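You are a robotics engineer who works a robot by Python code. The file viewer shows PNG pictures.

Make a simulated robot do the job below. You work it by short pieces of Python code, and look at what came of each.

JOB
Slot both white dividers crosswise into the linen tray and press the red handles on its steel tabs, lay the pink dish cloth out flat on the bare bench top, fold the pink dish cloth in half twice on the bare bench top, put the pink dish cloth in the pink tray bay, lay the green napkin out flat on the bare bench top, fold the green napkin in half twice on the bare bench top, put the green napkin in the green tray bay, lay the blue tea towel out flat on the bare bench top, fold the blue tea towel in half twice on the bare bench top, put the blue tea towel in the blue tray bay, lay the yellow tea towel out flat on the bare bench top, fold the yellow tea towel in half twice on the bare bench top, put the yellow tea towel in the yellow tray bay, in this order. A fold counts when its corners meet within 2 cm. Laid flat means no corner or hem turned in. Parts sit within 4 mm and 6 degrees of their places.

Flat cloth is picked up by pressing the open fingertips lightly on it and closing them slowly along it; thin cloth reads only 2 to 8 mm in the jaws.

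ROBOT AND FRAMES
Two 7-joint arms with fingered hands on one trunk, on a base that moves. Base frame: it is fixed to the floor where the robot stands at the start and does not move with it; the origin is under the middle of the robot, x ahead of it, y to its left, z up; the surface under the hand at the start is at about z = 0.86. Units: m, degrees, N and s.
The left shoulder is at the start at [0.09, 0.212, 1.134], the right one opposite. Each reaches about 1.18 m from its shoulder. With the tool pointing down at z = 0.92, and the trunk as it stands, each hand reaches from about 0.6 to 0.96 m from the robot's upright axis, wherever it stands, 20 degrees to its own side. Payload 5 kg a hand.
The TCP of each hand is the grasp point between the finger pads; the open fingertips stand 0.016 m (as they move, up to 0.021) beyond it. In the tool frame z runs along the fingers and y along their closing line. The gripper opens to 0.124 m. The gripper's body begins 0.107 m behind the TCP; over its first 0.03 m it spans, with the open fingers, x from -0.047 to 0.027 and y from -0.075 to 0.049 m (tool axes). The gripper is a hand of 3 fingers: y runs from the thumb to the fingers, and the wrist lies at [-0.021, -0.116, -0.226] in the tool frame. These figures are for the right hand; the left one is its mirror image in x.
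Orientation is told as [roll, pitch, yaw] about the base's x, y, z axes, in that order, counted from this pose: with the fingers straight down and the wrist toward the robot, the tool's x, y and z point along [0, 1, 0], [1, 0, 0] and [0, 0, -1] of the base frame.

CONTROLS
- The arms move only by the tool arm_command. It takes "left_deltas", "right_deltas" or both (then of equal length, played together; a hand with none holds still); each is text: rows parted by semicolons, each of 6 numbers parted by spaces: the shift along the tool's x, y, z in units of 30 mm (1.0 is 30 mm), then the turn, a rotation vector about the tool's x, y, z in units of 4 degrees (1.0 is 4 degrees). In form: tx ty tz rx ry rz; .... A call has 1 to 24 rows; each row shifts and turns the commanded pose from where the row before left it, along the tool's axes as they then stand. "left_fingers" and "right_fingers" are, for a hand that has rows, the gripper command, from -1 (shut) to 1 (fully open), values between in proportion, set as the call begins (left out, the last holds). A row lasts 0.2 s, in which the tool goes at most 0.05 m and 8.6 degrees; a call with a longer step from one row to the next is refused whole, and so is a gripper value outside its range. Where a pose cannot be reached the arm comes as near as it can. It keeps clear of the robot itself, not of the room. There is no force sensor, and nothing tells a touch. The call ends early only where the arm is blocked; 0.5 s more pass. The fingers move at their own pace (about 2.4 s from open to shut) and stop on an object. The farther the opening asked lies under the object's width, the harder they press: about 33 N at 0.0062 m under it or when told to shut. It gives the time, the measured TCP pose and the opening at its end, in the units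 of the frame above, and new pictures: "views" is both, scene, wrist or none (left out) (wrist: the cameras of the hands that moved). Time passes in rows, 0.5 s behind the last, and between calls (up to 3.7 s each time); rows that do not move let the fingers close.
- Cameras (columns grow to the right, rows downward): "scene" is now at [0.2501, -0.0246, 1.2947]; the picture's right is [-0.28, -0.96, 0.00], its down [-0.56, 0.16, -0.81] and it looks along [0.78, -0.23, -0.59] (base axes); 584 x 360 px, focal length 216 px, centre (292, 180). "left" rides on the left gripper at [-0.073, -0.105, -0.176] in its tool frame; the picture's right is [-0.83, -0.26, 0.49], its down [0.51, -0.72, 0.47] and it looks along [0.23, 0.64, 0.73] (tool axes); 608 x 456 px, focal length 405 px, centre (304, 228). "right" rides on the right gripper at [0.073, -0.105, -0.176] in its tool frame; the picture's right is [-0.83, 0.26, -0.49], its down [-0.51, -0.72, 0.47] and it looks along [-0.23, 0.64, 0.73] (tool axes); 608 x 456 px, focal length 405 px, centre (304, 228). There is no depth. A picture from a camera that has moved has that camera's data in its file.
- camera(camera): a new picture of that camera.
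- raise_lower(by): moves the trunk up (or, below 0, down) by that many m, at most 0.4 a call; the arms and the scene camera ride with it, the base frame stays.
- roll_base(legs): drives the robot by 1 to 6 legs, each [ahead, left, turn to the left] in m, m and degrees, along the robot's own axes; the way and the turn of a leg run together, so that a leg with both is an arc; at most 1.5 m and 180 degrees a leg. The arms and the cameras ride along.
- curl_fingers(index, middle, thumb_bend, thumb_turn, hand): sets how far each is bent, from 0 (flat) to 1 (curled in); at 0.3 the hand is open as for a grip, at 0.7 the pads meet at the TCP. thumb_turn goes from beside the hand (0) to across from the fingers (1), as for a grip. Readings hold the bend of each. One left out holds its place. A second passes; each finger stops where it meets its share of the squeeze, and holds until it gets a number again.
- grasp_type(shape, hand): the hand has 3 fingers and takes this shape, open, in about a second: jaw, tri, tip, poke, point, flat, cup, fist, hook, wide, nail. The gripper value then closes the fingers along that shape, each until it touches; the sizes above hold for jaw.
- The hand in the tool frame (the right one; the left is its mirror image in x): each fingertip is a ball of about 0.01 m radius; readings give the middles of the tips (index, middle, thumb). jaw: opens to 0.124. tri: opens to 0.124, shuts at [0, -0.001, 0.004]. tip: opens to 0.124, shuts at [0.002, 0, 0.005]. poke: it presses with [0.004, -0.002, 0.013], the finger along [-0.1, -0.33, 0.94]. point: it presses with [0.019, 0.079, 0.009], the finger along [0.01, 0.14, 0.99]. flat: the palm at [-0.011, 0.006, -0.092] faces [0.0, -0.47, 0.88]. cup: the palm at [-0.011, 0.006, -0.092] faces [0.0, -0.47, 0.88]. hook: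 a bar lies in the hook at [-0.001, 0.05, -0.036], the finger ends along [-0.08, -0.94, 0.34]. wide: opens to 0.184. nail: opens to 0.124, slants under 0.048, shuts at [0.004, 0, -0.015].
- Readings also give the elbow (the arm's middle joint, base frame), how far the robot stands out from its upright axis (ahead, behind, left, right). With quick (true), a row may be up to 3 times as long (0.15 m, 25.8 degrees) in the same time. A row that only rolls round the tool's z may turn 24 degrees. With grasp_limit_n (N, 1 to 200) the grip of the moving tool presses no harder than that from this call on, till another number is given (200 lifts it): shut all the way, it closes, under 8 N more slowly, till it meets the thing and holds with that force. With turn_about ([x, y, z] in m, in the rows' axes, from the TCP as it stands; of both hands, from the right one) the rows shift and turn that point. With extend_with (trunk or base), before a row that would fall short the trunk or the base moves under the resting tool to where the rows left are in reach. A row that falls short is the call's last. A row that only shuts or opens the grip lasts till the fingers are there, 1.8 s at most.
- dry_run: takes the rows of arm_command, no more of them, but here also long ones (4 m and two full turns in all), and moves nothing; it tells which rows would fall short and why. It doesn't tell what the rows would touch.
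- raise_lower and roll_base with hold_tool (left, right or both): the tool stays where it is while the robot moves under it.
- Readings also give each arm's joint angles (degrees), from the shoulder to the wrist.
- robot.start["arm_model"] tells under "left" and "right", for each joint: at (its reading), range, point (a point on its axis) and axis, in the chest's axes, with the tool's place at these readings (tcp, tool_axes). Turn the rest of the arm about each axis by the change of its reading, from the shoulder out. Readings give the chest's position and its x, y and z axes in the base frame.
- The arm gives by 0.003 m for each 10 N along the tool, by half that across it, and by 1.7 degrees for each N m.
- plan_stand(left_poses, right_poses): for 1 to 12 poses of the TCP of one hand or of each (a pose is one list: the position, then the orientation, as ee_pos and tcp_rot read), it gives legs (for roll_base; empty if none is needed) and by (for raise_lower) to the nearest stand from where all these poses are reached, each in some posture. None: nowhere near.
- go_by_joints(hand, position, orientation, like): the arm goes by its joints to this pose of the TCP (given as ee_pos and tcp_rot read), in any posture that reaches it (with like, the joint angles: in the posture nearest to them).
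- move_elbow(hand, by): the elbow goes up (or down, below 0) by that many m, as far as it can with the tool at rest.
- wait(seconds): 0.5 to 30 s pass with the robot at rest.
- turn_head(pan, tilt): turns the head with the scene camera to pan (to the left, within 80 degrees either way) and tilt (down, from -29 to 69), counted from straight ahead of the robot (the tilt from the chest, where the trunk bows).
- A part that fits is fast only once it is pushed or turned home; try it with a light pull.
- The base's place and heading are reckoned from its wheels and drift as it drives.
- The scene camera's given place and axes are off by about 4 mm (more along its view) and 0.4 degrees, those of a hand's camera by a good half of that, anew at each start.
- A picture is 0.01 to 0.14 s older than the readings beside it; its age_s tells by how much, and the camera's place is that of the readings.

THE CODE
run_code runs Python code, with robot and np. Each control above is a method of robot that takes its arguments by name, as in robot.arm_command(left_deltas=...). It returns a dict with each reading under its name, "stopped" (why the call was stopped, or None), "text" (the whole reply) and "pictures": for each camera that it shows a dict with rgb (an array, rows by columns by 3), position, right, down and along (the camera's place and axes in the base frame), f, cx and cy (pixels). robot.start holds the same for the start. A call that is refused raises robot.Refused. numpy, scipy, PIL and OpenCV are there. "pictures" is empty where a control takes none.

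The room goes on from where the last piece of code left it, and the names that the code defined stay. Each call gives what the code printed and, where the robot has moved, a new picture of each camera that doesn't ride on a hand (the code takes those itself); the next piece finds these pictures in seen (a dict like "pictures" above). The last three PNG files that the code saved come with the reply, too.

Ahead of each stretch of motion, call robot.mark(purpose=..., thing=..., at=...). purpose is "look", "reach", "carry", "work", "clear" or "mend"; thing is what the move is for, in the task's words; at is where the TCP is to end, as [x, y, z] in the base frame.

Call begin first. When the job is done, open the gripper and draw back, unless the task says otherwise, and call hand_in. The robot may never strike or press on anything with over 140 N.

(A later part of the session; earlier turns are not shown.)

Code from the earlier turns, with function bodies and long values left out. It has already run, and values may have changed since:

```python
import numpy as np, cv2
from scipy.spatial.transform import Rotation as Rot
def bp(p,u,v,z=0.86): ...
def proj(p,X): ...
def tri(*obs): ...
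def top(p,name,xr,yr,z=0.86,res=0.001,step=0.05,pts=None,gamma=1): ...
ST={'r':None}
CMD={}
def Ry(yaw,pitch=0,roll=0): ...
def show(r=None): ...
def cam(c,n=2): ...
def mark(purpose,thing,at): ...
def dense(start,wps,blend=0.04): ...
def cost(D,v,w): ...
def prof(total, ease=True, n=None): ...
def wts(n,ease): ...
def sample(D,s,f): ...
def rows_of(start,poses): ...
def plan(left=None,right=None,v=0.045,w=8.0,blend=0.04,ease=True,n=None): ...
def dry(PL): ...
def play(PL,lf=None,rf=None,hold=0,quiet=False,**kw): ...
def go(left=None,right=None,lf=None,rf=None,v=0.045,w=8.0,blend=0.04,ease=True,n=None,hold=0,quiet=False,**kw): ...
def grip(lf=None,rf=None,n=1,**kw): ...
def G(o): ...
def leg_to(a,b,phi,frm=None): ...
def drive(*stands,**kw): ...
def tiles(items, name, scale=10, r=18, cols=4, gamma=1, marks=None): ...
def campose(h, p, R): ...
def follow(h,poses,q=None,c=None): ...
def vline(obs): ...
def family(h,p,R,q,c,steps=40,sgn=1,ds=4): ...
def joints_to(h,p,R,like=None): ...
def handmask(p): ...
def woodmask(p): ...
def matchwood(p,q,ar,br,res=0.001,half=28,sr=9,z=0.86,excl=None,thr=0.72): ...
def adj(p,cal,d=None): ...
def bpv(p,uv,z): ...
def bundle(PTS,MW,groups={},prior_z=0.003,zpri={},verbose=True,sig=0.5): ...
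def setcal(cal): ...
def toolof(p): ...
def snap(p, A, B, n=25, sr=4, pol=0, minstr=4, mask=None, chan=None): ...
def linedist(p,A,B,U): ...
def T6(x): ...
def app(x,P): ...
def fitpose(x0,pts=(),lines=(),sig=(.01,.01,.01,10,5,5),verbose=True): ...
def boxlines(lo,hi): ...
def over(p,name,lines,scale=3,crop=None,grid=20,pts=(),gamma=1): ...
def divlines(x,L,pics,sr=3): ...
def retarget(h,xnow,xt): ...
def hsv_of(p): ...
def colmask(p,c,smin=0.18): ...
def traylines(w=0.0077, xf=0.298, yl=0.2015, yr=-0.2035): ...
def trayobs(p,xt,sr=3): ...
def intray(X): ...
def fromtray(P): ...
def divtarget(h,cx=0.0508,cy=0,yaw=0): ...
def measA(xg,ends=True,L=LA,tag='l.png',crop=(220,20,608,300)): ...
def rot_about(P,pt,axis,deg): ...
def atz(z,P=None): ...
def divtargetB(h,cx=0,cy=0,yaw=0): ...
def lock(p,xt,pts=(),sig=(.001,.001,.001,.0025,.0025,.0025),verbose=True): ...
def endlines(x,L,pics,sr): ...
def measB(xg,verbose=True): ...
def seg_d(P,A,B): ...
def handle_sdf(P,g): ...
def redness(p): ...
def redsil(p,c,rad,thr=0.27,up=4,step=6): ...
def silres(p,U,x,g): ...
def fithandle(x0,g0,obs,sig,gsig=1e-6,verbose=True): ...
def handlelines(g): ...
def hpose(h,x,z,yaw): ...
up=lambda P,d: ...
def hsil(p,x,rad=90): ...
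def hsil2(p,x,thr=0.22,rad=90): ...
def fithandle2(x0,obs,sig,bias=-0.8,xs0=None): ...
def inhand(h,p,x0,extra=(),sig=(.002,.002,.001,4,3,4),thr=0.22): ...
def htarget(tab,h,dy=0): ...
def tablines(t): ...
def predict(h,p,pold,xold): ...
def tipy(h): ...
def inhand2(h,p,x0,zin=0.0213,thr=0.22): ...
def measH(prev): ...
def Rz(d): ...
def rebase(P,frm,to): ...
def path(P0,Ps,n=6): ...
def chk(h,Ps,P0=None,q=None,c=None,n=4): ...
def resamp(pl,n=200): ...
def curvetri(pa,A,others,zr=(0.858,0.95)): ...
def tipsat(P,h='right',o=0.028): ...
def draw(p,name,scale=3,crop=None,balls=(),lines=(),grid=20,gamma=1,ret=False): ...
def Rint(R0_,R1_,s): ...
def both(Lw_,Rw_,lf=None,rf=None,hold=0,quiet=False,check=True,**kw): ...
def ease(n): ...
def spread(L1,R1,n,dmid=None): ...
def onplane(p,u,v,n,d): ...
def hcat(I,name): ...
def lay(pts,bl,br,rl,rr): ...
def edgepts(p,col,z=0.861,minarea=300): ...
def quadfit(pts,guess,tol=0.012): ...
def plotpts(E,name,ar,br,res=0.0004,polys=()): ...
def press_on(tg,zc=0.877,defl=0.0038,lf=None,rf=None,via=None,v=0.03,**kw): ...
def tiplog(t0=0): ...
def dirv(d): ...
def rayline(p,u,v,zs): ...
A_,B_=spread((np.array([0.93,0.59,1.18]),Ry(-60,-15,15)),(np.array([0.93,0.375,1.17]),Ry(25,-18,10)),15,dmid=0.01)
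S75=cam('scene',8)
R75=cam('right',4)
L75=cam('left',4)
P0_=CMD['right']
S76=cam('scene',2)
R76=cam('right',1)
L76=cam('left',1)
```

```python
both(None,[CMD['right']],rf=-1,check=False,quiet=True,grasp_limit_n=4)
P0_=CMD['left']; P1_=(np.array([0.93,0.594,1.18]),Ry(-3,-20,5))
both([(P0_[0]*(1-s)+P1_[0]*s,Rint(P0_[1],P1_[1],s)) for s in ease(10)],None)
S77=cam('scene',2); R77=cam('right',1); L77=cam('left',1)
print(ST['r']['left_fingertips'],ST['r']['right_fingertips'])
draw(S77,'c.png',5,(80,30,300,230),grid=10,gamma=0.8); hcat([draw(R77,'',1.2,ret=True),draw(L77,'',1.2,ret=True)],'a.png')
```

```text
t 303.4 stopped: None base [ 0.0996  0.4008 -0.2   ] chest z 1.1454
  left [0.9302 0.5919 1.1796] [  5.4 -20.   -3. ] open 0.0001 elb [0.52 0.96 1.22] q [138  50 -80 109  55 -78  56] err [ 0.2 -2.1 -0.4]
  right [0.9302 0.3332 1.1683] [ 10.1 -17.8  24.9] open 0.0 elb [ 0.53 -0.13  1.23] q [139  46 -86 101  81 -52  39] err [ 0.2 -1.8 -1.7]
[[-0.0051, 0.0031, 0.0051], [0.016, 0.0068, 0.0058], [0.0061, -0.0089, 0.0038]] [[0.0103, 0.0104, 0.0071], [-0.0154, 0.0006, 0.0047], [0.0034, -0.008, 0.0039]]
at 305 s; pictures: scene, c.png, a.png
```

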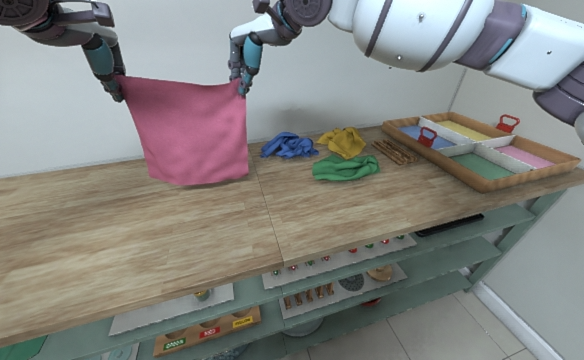

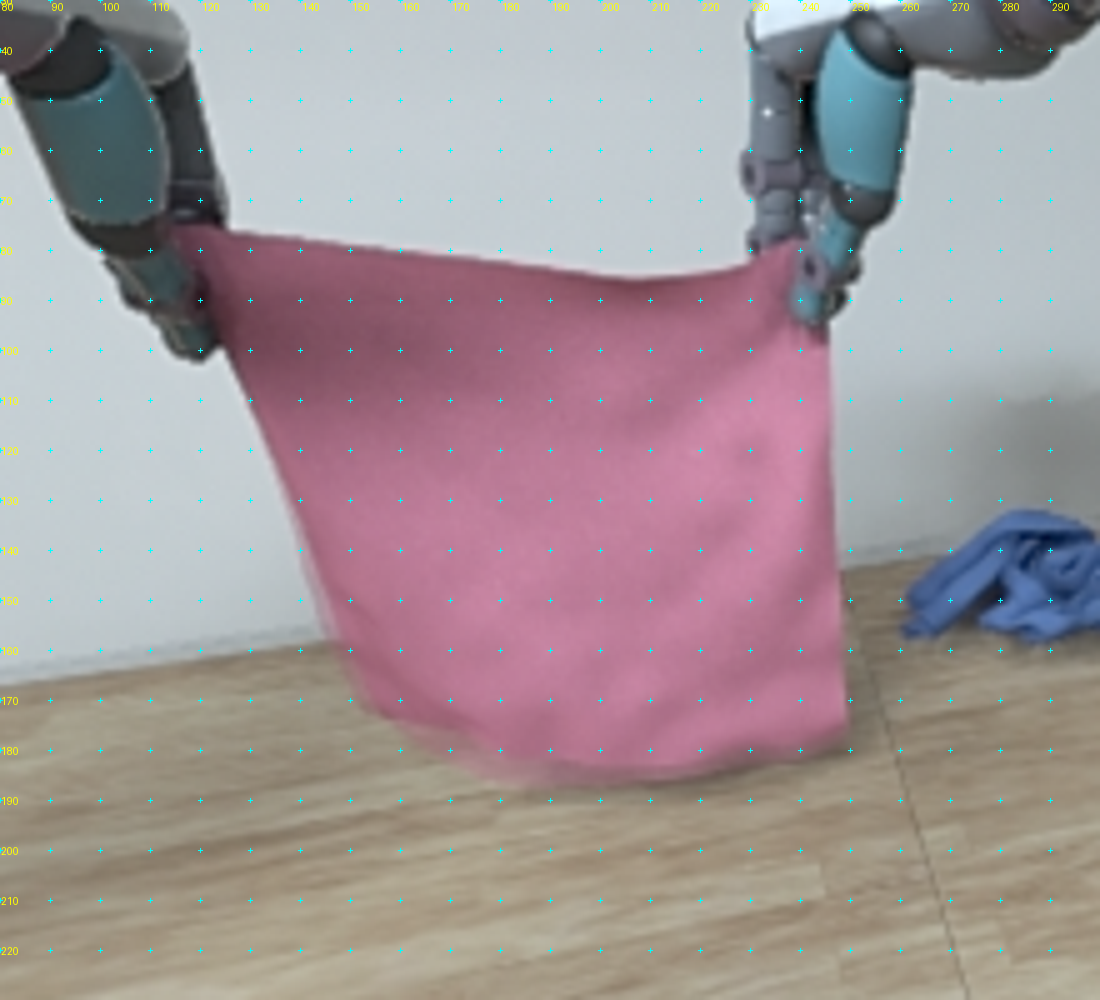

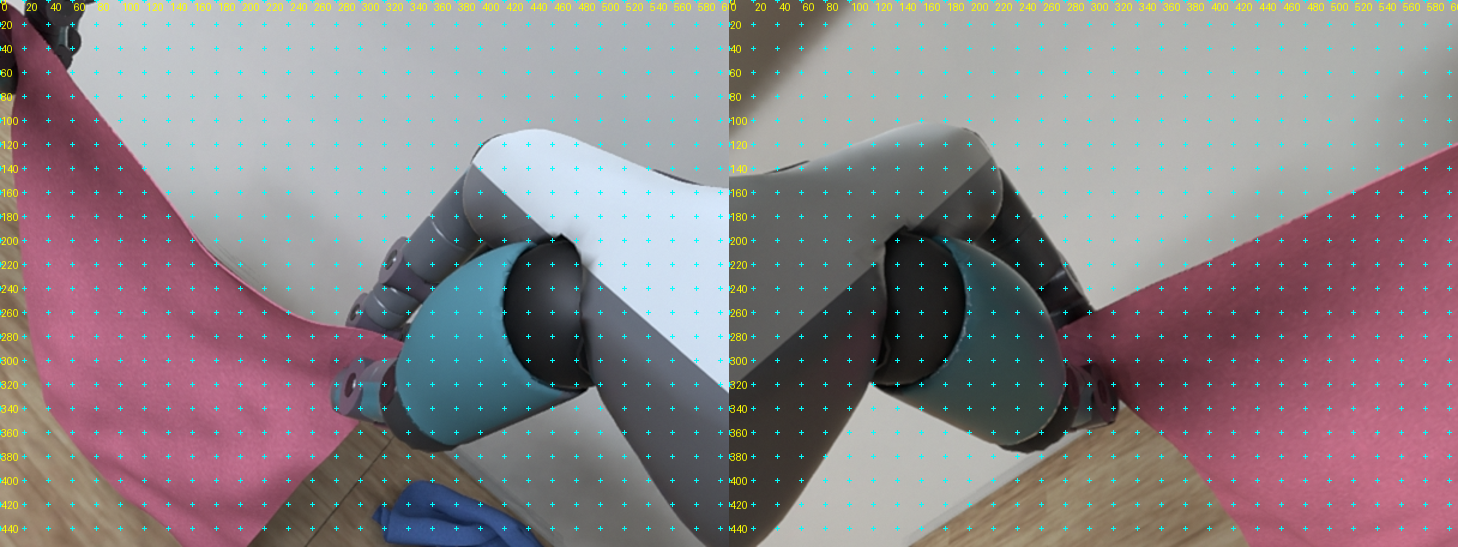

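```python
mark('work','pink dish cloth',[0.725,0.351,0.895])
pts_=[(1.00,1.175),(1.005,1.135),(0.945,1.065),(0.815,0.945),(0.76,0.912),(0.732,0.896)]
Lp_,Rp_=lay(pts_,0.611,0.352,[(-8,-25,5),(-10,-25,5),(-12,-25,5),(-16,-24,4),(-22,-22,3),(-25,-20,3)],[(15,-25,0),(15,-25,-3),(16,-25,-3),(18,-23,-3),(24,-22,-3),(27,-20,-3)])
Lp_=[(p_+np.array([0.012*min(1,i/3),0,-0.010*max(0,1-i/4)]),R_) for i,(p_,R_) in enumerate(Lp_)]
PL=plan(left=Lp_,right=Rp_,v=0.024,blend=0.03)
t_=dry(PL)['text']; print(t_[:100])
if t_.startswith('every'):
    play(PL,lf=-1,rf=-1,grasp_limit_n=12)
    R78=cam('right',2); L78=cam('left',2); S78=cam('scene',3)
    draw(S78,'c.png',5,(90,130,320,280),grid=10,gamma=0.8); hcat([draw(R78,'',1.2,ret=True),draw(L78,'',1.2,ret=True)],'a.png')
    E2={n:edgepts(p_,'pink') for n,p_ in dict(S=S78,L=L78,R=R78).items()}
    plotpts(E2,'b.png',(0.66,1.06),(0.28,0.68))
```

```text
every row is in reach
left fingertips at the last pose, as now bent (base frame): [[0.877, 0.391, 0.
t 310.8 stopped: None base [ 0.0996  0.4009 -0.2   ] chest z 1.1437
  left [0.7431 0.6106 0.8953] [  3.3 -19.7 -25.1] open 0.0001 elb [0.34 1.07 1.11] q [115  76 -90 138  34 -47  57] err [-0.9 -0.4 -0.7]
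  right [0.7325 0.3527 0.8947] [ -3.  -20.3  26.8] open 0.0 elb [ 0.5  -0.17  1.13] q [ 124   53 -101  139   25  -63   77] err [ 0.5  0.7 -1.3]
at 311 s; pictures: scene, c.png, a.png, b.png
```

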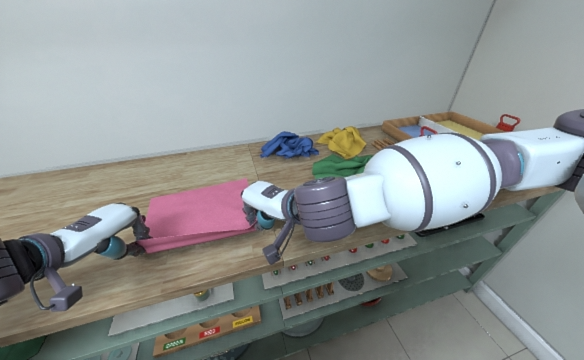

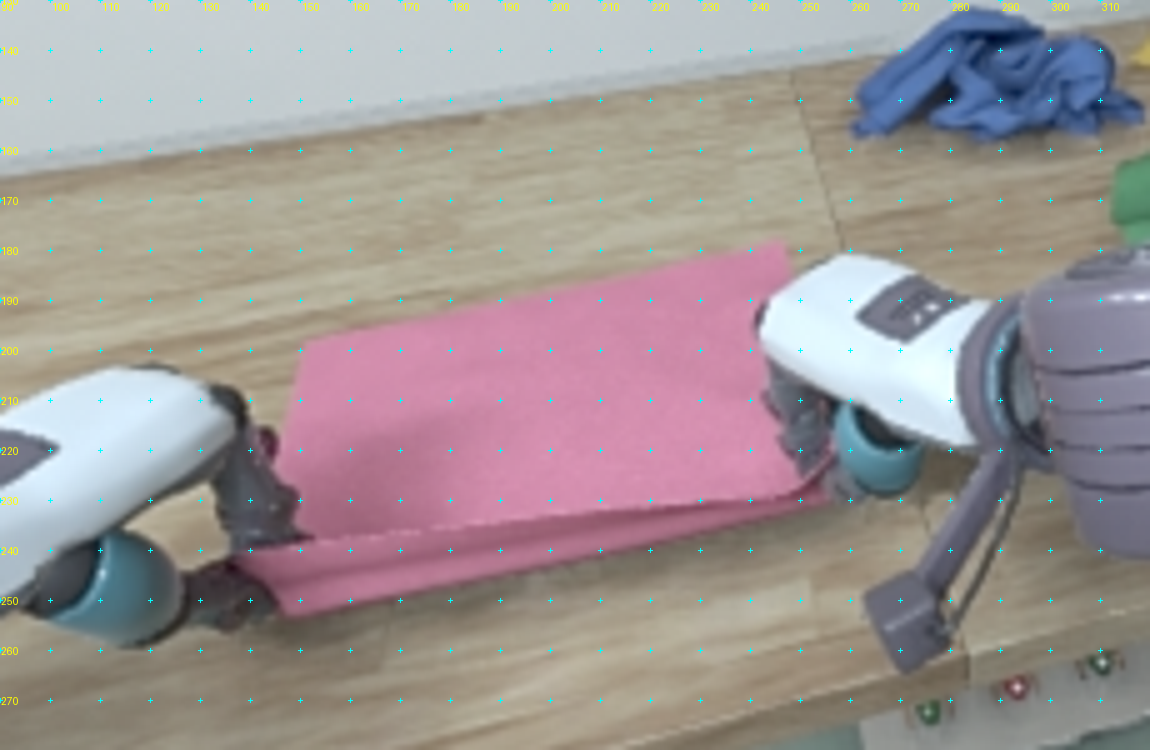

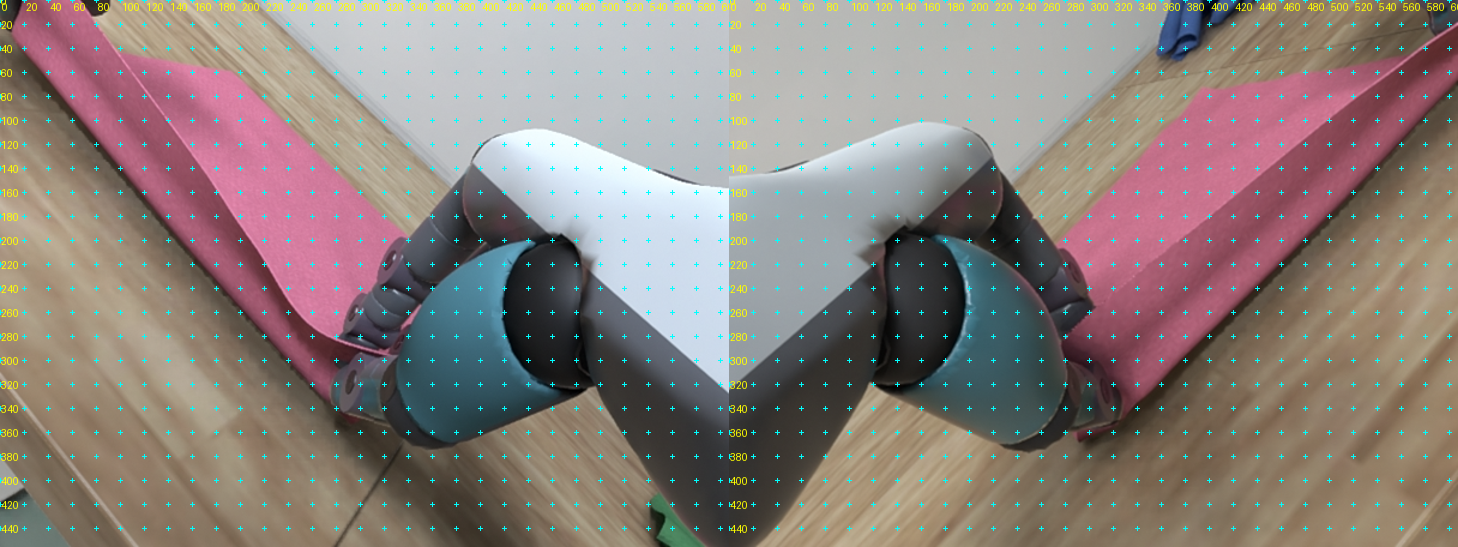

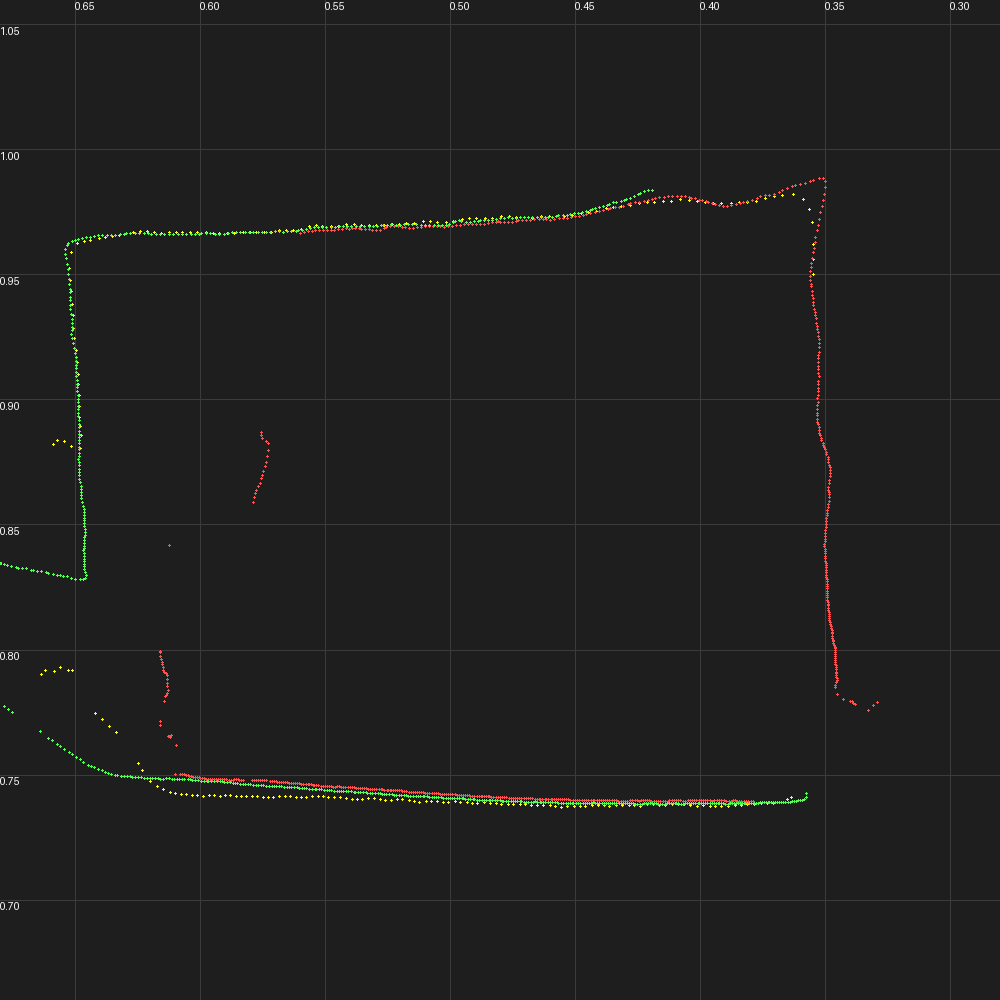

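```python
mark('work','pink dish cloth',[0.932,0.363,0.897])
Lp_=[(np.array([0.765,0.612,0.945]),Ry(-20,-12,2)),(np.array([0.825,0.615,0.962]),Ry(-15,3,0)),(np.array([0.872,0.617,0.935]),Ry(-12,14,0)),(np.array([0.888,0.618,0.905]),Ry(-10,18,0))]
Rp_=[(np.array([0.765,0.355,0.955]),Ry(22,-12,-2)),(np.array([0.84,0.359,0.975]),Ry(16,3,0)),(np.array([0.905,0.362,0.942]),Ry(12,14,0)),(np.array([0.928,0.364,0.905]),Ry(10,18,0))]
chk('left',Lp_,n=1); chk('right',Rp_,n=1)
def synced(Lp_,Rp_,n):
    """spline through matching waypoints of both hands, same parameter"""
    from scipy.interpolate import CubicSpline
    from scipy.spatial.transform import Slerp
    out=[]; ref=Rp_ if Rp_ is not None else Lp_; h0='right' if Rp_ is not None else 'left'
    P_=np.array([CMD[h0][0]]+[x[0] for x in ref]); k_=np.r_[0,np.cumsum(np.linalg.norm(np.diff(P_,axis=0),axis=1)+1e-4)]; k_/=k_[-1]
    for h,Ps in (('left',Lp_),('right',Rp_)):
        if Ps is None: out.append(None); continue
        Ps=[CMD[h]]+list(Ps); cs=CubicSpline(k_,np.array([x[0] for x in Ps]),bc_type='natural'); sl=Slerp(k_,Rot.from_matrix([x[1] for x in Ps]))
        out.append([(cs(s),sl(min(s,1)).as_matrix()) for s in ease(n)])
    return out
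A_,B_=synced(Lp_,Rp_,15)
print(np.round([np.linalg.norm(a[0]-b[0]) for a,b in zip(A_,B_)],3))
if both(A_,B_):
    R79=cam('right',2); L79=cam('left',2); S79=cam('scene',3)
    draw(S79,'c.png',6,(110,150,300,260),grid=10,gamma=0.8); hcat([draw(R79,'',1.9,(0,60,390,456),ret=True),draw(L79,'',1.9,(218,60,608,456),ret=True)],'a.png')
```

```text
left [0.765 0.612 0.945] [  2. -12. -20.] q [123.  71. -87. 133.  53. -58.  52.] e 0.0 elb [0.38 1.05 1.13]
left [0.825 0.615 0.962] [ -0.   3. -15.] q [128.  61. -87. 117.  71. -70.  45.] e 0.0 elb [0.46 1.01 1.15]
left [0.872 0.617 0.935] [ -0.  14. -12.] q [128.  52. -89. 103.  79. -75.  40.] e 0.0 elb [0.51 0.97 1.16]
left [0.888 0.618 0.905] [ -0.  18. -10.] q [126.  49. -91.  97.  80. -76.  40.] e 0.0 elb [0.53 0.95 1.15]
right [0.765 0.355 0.955] [ -2. -12.  22.] q [134.  49. -98. 132.  47. -66.  72.] e 0.0 elb [ 0.53 -0.15  1.19]
right [0.84  0.359 0.975] [ 0.  3. 16.] q [138.  40. -98. 112.  71. -69.  61.] e 0.0 elb [ 0.57 -0.1   1.22]
right [0.905 0.362 0.942] [ 0. 14. 12.] q [135.  32. -99.  94.  81. -72.  52.] e 0.0 elb [ 0.61 -0.04  1.21]
right [0.928 0.364 0.905] [ 0. 18. 10.] q [ 132.   29. -100.   87.   83.  -72.   50.] e 0.0 elb [ 0.62 -0.01  1.19]
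[0.259 0.258 0.258 0.257 0.257 0.257 0.257 0.257 0.257 0.257 0.257 0.257 0.257 0.257 0.257]
t 314.3 stopped: None base [ 0.0997  0.4009 -0.2   ] chest z 1.1471
  left [0.8878 0.6187 0.9043] [ 0.2 18.1 -9.9] open 0.0001 elb [0.53 0.95 1.15] q [126  49 -90  97  79 -76  39] err [-0.2  0.7 -0.7]
  right [0.9271 0.3625 0.9044] [ 0.1 18.  10.2] open 0.0 elb [ 0.62 -0.01  1.19] q [132  29 -99  87  83 -72  50] err [-0.9 -1.5 -0.6]
at 315 s; pictures: scene, c.png, a.png
```

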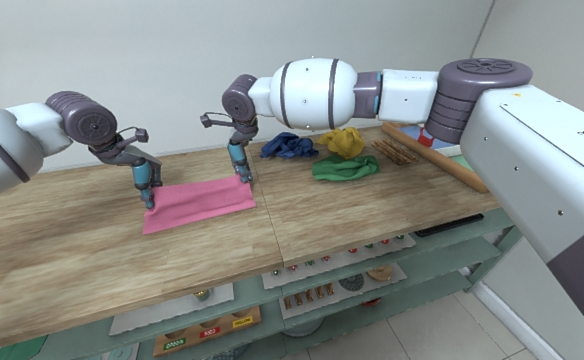

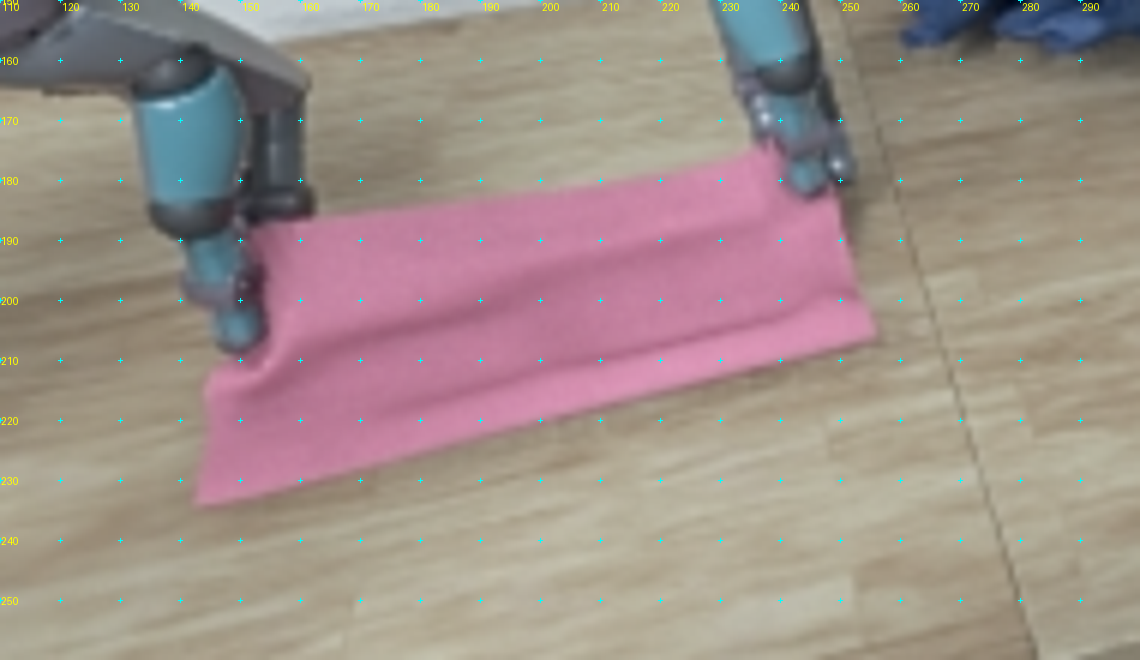

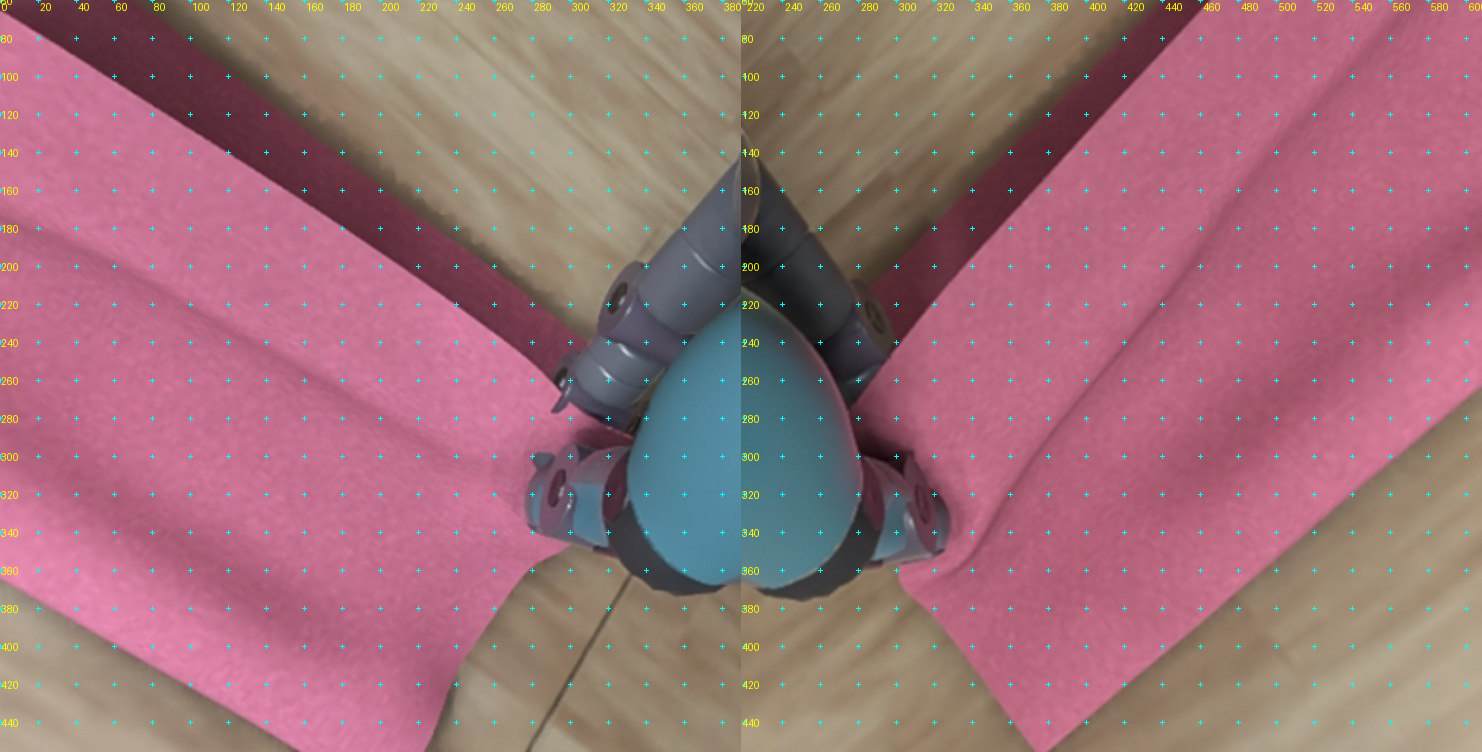

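```python
import inspect
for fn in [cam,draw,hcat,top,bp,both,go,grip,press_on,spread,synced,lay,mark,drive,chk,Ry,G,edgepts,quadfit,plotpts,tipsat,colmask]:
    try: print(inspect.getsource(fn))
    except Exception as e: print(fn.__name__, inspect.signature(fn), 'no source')
show()
```

```text
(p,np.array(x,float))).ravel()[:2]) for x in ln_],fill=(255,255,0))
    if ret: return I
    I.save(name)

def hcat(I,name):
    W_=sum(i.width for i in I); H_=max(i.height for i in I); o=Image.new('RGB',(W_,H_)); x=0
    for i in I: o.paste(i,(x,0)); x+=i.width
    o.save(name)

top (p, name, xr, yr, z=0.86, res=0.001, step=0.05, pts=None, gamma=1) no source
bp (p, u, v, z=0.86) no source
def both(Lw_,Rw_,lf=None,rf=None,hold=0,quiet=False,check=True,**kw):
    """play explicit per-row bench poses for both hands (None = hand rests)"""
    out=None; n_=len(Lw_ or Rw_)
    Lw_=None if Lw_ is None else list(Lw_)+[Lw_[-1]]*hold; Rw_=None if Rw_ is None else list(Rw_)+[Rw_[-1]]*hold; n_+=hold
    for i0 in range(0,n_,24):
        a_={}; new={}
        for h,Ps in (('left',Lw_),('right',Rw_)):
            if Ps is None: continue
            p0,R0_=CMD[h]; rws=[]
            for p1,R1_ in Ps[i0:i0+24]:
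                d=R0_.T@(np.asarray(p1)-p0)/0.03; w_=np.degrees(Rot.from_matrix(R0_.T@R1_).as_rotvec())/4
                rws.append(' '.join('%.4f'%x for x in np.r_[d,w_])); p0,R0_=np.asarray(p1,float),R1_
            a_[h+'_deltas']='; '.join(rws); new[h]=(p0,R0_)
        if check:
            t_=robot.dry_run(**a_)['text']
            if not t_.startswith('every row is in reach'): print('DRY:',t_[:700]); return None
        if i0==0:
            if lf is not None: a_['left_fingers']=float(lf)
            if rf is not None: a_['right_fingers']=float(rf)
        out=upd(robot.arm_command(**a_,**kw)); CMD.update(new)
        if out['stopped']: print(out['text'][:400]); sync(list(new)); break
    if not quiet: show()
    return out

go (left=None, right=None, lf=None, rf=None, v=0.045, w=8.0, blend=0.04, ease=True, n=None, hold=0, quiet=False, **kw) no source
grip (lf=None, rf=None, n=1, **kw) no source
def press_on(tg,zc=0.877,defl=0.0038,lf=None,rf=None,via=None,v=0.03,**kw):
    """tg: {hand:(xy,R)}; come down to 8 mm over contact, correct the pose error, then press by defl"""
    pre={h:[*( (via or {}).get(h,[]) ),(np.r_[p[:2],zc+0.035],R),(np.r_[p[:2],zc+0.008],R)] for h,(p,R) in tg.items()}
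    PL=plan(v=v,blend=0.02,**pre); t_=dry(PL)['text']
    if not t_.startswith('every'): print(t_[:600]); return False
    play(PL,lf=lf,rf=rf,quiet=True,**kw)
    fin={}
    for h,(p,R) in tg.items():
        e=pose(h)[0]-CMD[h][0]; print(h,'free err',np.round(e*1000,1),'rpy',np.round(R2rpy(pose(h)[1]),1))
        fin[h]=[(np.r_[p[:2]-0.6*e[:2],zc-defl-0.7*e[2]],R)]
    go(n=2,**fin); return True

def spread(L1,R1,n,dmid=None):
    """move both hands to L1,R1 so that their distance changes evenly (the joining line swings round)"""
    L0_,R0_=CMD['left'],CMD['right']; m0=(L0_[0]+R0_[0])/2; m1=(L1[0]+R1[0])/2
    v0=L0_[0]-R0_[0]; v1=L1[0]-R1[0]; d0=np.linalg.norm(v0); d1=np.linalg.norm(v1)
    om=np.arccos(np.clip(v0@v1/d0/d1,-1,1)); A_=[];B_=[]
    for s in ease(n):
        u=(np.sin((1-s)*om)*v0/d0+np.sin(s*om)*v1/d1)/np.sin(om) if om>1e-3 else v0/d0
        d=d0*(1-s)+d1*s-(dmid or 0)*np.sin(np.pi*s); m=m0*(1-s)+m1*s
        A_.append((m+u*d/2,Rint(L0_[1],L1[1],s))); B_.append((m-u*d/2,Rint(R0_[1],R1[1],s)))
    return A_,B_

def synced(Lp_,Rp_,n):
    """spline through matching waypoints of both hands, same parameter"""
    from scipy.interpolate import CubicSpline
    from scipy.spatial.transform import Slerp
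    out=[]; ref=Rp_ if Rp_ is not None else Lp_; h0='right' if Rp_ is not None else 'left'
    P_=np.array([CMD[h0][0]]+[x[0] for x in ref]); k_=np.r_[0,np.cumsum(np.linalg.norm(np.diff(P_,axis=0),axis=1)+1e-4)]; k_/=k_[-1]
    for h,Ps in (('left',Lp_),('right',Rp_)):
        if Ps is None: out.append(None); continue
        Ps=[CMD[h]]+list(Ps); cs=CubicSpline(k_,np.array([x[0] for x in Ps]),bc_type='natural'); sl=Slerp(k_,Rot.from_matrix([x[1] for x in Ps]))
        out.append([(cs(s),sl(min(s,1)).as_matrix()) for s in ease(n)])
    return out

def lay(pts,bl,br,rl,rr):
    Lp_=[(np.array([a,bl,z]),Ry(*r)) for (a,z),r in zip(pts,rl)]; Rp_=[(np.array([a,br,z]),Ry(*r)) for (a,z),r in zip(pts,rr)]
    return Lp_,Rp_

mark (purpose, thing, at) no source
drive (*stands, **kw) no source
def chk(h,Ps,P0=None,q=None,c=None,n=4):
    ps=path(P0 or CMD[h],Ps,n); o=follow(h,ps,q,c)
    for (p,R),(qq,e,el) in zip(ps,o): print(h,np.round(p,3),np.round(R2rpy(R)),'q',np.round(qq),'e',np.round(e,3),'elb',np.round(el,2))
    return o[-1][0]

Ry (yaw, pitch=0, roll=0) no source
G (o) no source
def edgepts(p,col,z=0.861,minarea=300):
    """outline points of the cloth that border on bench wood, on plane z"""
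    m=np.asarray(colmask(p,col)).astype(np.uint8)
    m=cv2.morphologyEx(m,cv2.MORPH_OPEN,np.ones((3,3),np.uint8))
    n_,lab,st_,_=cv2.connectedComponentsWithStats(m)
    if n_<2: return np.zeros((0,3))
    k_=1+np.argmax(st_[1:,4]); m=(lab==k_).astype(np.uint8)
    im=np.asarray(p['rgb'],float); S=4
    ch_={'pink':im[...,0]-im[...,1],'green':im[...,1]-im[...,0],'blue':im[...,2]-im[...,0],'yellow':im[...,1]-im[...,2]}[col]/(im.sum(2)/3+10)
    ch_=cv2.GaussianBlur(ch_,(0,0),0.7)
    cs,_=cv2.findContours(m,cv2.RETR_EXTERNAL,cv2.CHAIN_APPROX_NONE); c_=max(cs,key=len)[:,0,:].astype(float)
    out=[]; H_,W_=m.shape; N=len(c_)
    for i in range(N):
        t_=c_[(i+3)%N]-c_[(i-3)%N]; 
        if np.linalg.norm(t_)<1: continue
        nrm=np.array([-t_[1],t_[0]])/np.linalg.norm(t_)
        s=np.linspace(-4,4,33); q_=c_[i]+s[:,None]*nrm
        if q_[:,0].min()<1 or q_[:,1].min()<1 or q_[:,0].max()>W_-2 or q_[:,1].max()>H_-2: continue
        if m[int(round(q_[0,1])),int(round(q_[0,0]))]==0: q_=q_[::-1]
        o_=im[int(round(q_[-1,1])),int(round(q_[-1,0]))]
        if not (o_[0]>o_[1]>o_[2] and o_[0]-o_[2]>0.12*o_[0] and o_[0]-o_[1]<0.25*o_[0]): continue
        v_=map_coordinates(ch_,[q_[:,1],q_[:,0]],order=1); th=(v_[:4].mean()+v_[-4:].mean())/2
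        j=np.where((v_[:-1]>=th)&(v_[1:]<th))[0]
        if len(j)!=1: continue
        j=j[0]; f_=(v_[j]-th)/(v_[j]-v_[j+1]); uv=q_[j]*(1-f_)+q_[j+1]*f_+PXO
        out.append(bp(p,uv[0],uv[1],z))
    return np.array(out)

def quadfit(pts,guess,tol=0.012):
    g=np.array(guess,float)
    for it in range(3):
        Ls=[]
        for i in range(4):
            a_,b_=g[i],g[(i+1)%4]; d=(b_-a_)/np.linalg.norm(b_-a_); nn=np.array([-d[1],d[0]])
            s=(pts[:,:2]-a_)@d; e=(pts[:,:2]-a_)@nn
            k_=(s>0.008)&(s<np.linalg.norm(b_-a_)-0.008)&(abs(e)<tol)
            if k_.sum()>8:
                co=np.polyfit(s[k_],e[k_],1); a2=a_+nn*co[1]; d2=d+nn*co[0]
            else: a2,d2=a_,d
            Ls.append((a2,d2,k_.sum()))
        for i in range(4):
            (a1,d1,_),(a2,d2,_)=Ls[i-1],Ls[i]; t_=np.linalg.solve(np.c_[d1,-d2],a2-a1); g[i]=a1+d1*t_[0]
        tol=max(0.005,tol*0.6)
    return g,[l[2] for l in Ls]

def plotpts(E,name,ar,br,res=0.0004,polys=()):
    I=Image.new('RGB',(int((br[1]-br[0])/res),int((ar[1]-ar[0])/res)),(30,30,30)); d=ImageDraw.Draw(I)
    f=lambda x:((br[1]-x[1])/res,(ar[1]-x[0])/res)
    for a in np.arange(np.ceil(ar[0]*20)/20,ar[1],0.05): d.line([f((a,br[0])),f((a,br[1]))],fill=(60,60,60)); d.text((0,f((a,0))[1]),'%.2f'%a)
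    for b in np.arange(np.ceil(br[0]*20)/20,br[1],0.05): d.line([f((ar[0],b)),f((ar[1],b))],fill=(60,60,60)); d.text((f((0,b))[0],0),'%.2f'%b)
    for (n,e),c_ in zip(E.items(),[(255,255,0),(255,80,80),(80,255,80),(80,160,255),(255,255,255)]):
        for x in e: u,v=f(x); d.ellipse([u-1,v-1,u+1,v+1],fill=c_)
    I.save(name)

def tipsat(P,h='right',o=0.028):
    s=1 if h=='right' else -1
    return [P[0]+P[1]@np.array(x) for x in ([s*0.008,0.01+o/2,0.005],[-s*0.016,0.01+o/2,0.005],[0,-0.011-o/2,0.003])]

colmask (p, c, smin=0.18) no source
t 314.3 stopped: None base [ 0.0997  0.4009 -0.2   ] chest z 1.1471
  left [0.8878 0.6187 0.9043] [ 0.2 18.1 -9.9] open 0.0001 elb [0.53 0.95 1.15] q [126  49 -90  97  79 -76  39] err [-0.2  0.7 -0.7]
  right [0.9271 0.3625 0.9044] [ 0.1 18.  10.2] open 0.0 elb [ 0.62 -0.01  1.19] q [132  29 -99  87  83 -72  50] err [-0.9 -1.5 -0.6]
at 315 s; pictures: none, as the robot has not moved
```

```python
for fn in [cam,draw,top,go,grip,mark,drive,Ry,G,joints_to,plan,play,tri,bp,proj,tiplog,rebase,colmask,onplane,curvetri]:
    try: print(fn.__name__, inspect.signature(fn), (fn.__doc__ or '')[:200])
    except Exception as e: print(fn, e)
S80=cam('scene','S80'); L80=cam('left','L80'); R80=cam('right','R80')
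draw(S80,'a.png',scale=2)
hcat([draw(L80,None,scale=1.4,ret=True),draw(R80,None,scale=1.4,ret=True)],'b.png')
```

```text
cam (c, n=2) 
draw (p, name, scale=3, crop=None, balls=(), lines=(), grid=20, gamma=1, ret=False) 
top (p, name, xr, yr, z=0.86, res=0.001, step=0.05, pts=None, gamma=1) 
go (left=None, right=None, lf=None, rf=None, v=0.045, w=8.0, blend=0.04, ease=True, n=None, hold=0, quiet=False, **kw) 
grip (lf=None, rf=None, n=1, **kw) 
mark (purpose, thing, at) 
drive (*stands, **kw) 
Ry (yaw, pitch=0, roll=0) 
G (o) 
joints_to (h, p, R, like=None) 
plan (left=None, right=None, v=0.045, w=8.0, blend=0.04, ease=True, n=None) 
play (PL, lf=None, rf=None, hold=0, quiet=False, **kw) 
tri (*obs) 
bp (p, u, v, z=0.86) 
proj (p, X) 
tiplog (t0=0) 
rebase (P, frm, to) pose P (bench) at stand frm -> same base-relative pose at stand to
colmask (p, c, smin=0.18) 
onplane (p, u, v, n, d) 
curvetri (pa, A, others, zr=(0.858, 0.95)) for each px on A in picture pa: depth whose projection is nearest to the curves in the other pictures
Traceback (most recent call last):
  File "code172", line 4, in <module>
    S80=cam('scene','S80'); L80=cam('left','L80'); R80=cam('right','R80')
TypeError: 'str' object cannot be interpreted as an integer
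at 315 s; pictures: none, as the robot has not moved
```

```python
S80=cam('scene'); L80=cam('left'); R80=cam('right')
print(type(S80), S80.keys())
draw(S80,'a.png',scale=2)
hcat([draw(L80,None,scale=1.4,ret=True),draw(R80,None,scale=1.4,ret=True)],'b.png')
```

```text
<class 'dict'> dict_keys(['position', 'right', 'down', 'along', 'f', 'cx', 'cy', 'age_s', 'rgb', 'cam', 'raw', 'state', 'id'])
at 315 s; pictures: a.png, b.png
```

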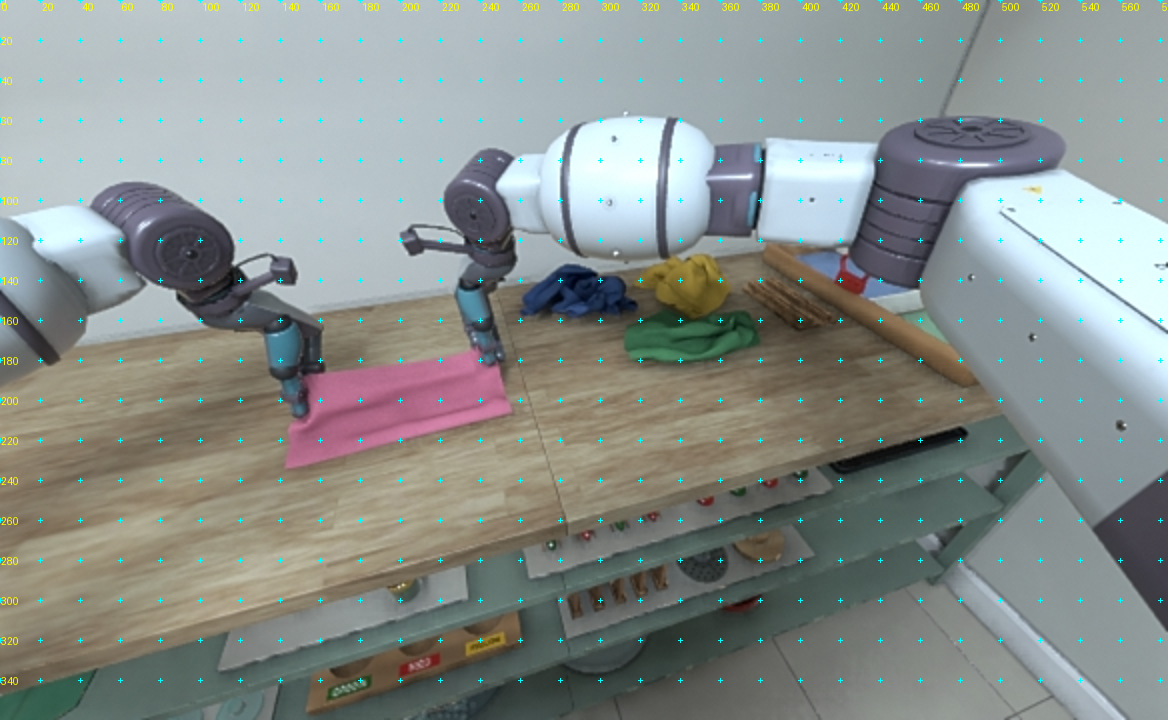

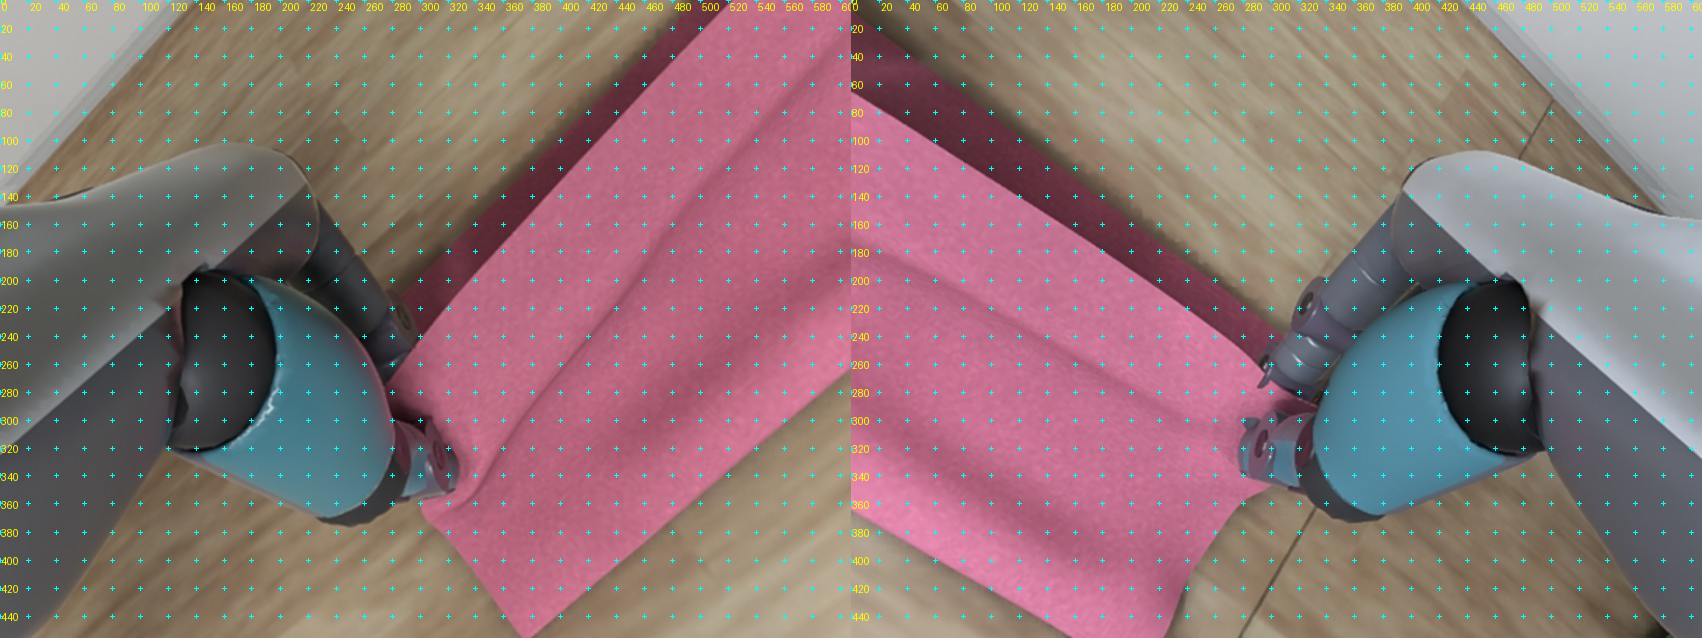

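```python
E={'S':edgepts(S80,'pink',0.863),'L':edgepts(L80,'pink',0.863),'R':edgepts(R80,'pink',0.863)}
plotpts(E,'a.png',(0.75,1.1),(0.3,0.72),res=0.0005)
for nm,p,pts in (('L',L80,[(480,10),(400,100),(300,200),(283,212)]),('R',R80,[(20,35),(100,80),(200,145),(280,215),(312,240)])):
    for u,v in pts: print(nm,(u,v),np.round(bp(p,u,v,0.861),4))
print(np.round(bp(L80,378,455,0.866),3),np.round(bp(L80,600,272,0.866),3), np.round(bp(R80,0,365,0.866),3),np.round(bp(R80,160,455,0.866),3))
draw(S80,'b.png',scale=8,crop=(125,150,275,245))
```

```text
L (480, 10) [0.9792 0.4273 0.861 ]
L (400, 100) [0.969  0.4996 0.861 ]
L (300, 200) [0.9626 0.5912 0.861 ]
L (283, 212) [0.9644 0.6056 0.861 ]
R (20, 35) [0.9575 0.5849 0.861 ]
R (100, 80) [0.9684 0.5392 0.861 ]
R (200, 145) [0.979  0.4713 0.861 ]
R (280, 215) [0.9783 0.403  0.861 ]
R (312, 240) [0.9797 0.3754 0.861 ]
[0.813 0.64  0.866] [0.822 0.496 0.866] [0.823 0.463 0.866] [0.83  0.375 0.866]
at 315 s; pictures: a.png, b.png
```

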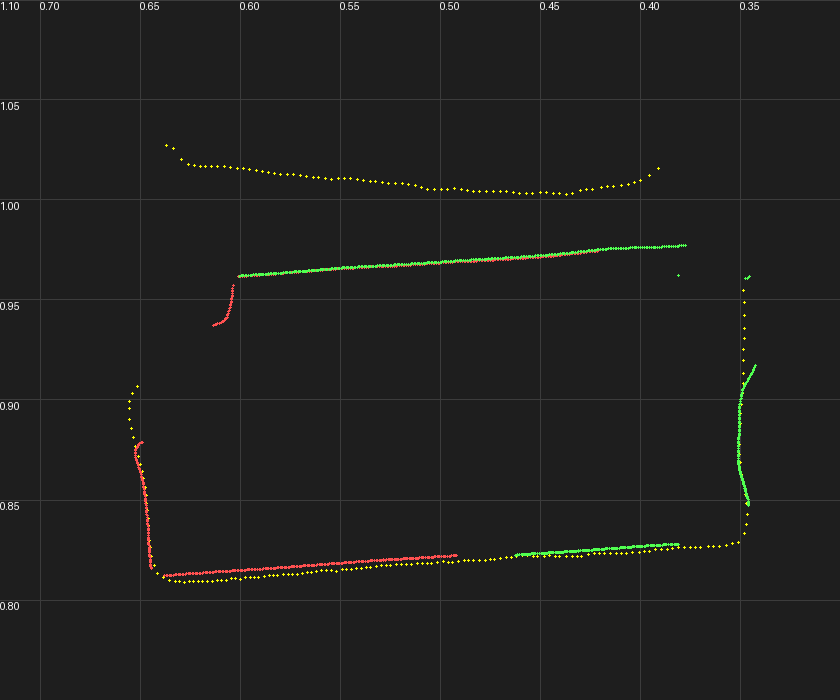

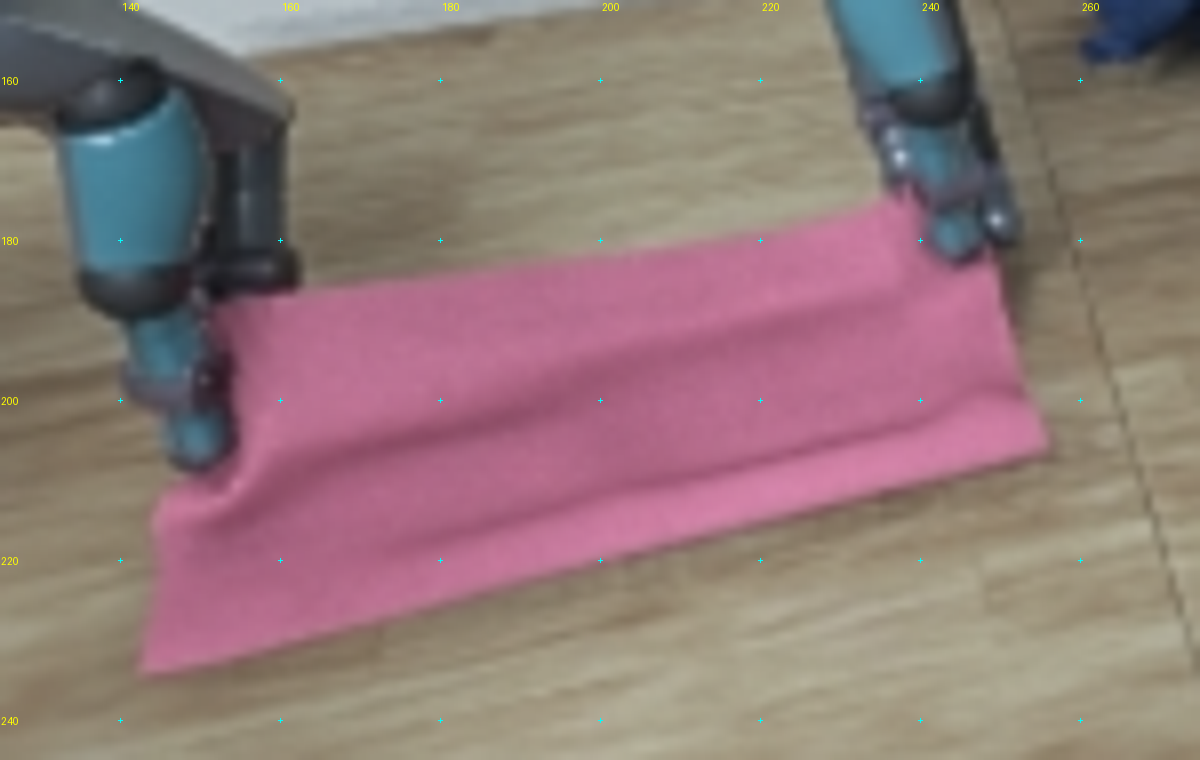

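```python
mark('work','pink dish cloth',[0.896,0.620,0.894])
go(left=[(np.array([0.897,0.620,0.894]),Ry(-10,20))],right=[(np.array([0.937,0.364,0.894]),Ry(10,20))],n=2)
L81=cam('left'); R81=cam('right'); S81=cam('scene')
E={'S':edgepts(S81,'pink',0.863),'L':edgepts(L81,'pink',0.863),'R':edgepts(R81,'pink',0.863)}
plotpts(E,'a.png',(0.75,1.1),(0.3,0.72),res=0.0005)
hcat([draw(L81,None,scale=1.4,ret=True),draw(R81,None,scale=1.4,ret=True)],'b.png')
```

```text
t 315.4 stopped: None base [ 0.0996  0.4009 -0.2   ] chest z 1.147
  left [0.8975 0.6184 0.8929] [ 0.3 20.  -9.8] open 0.0001 elb [0.54 0.94 1.14] q [125  48 -90  94  80 -77  38] err [ 0.5 -1.6 -1.1]
  right [0.9354 0.3641 0.8935] [ 0.1 19.7  9.9] open 0.0 elb [ 0.63 -0.    1.18] q [130  28 -99  84  84 -73  48] err [-1.6  0.1 -0.5]
at 316 s; pictures: scene, a.png, b.png
```

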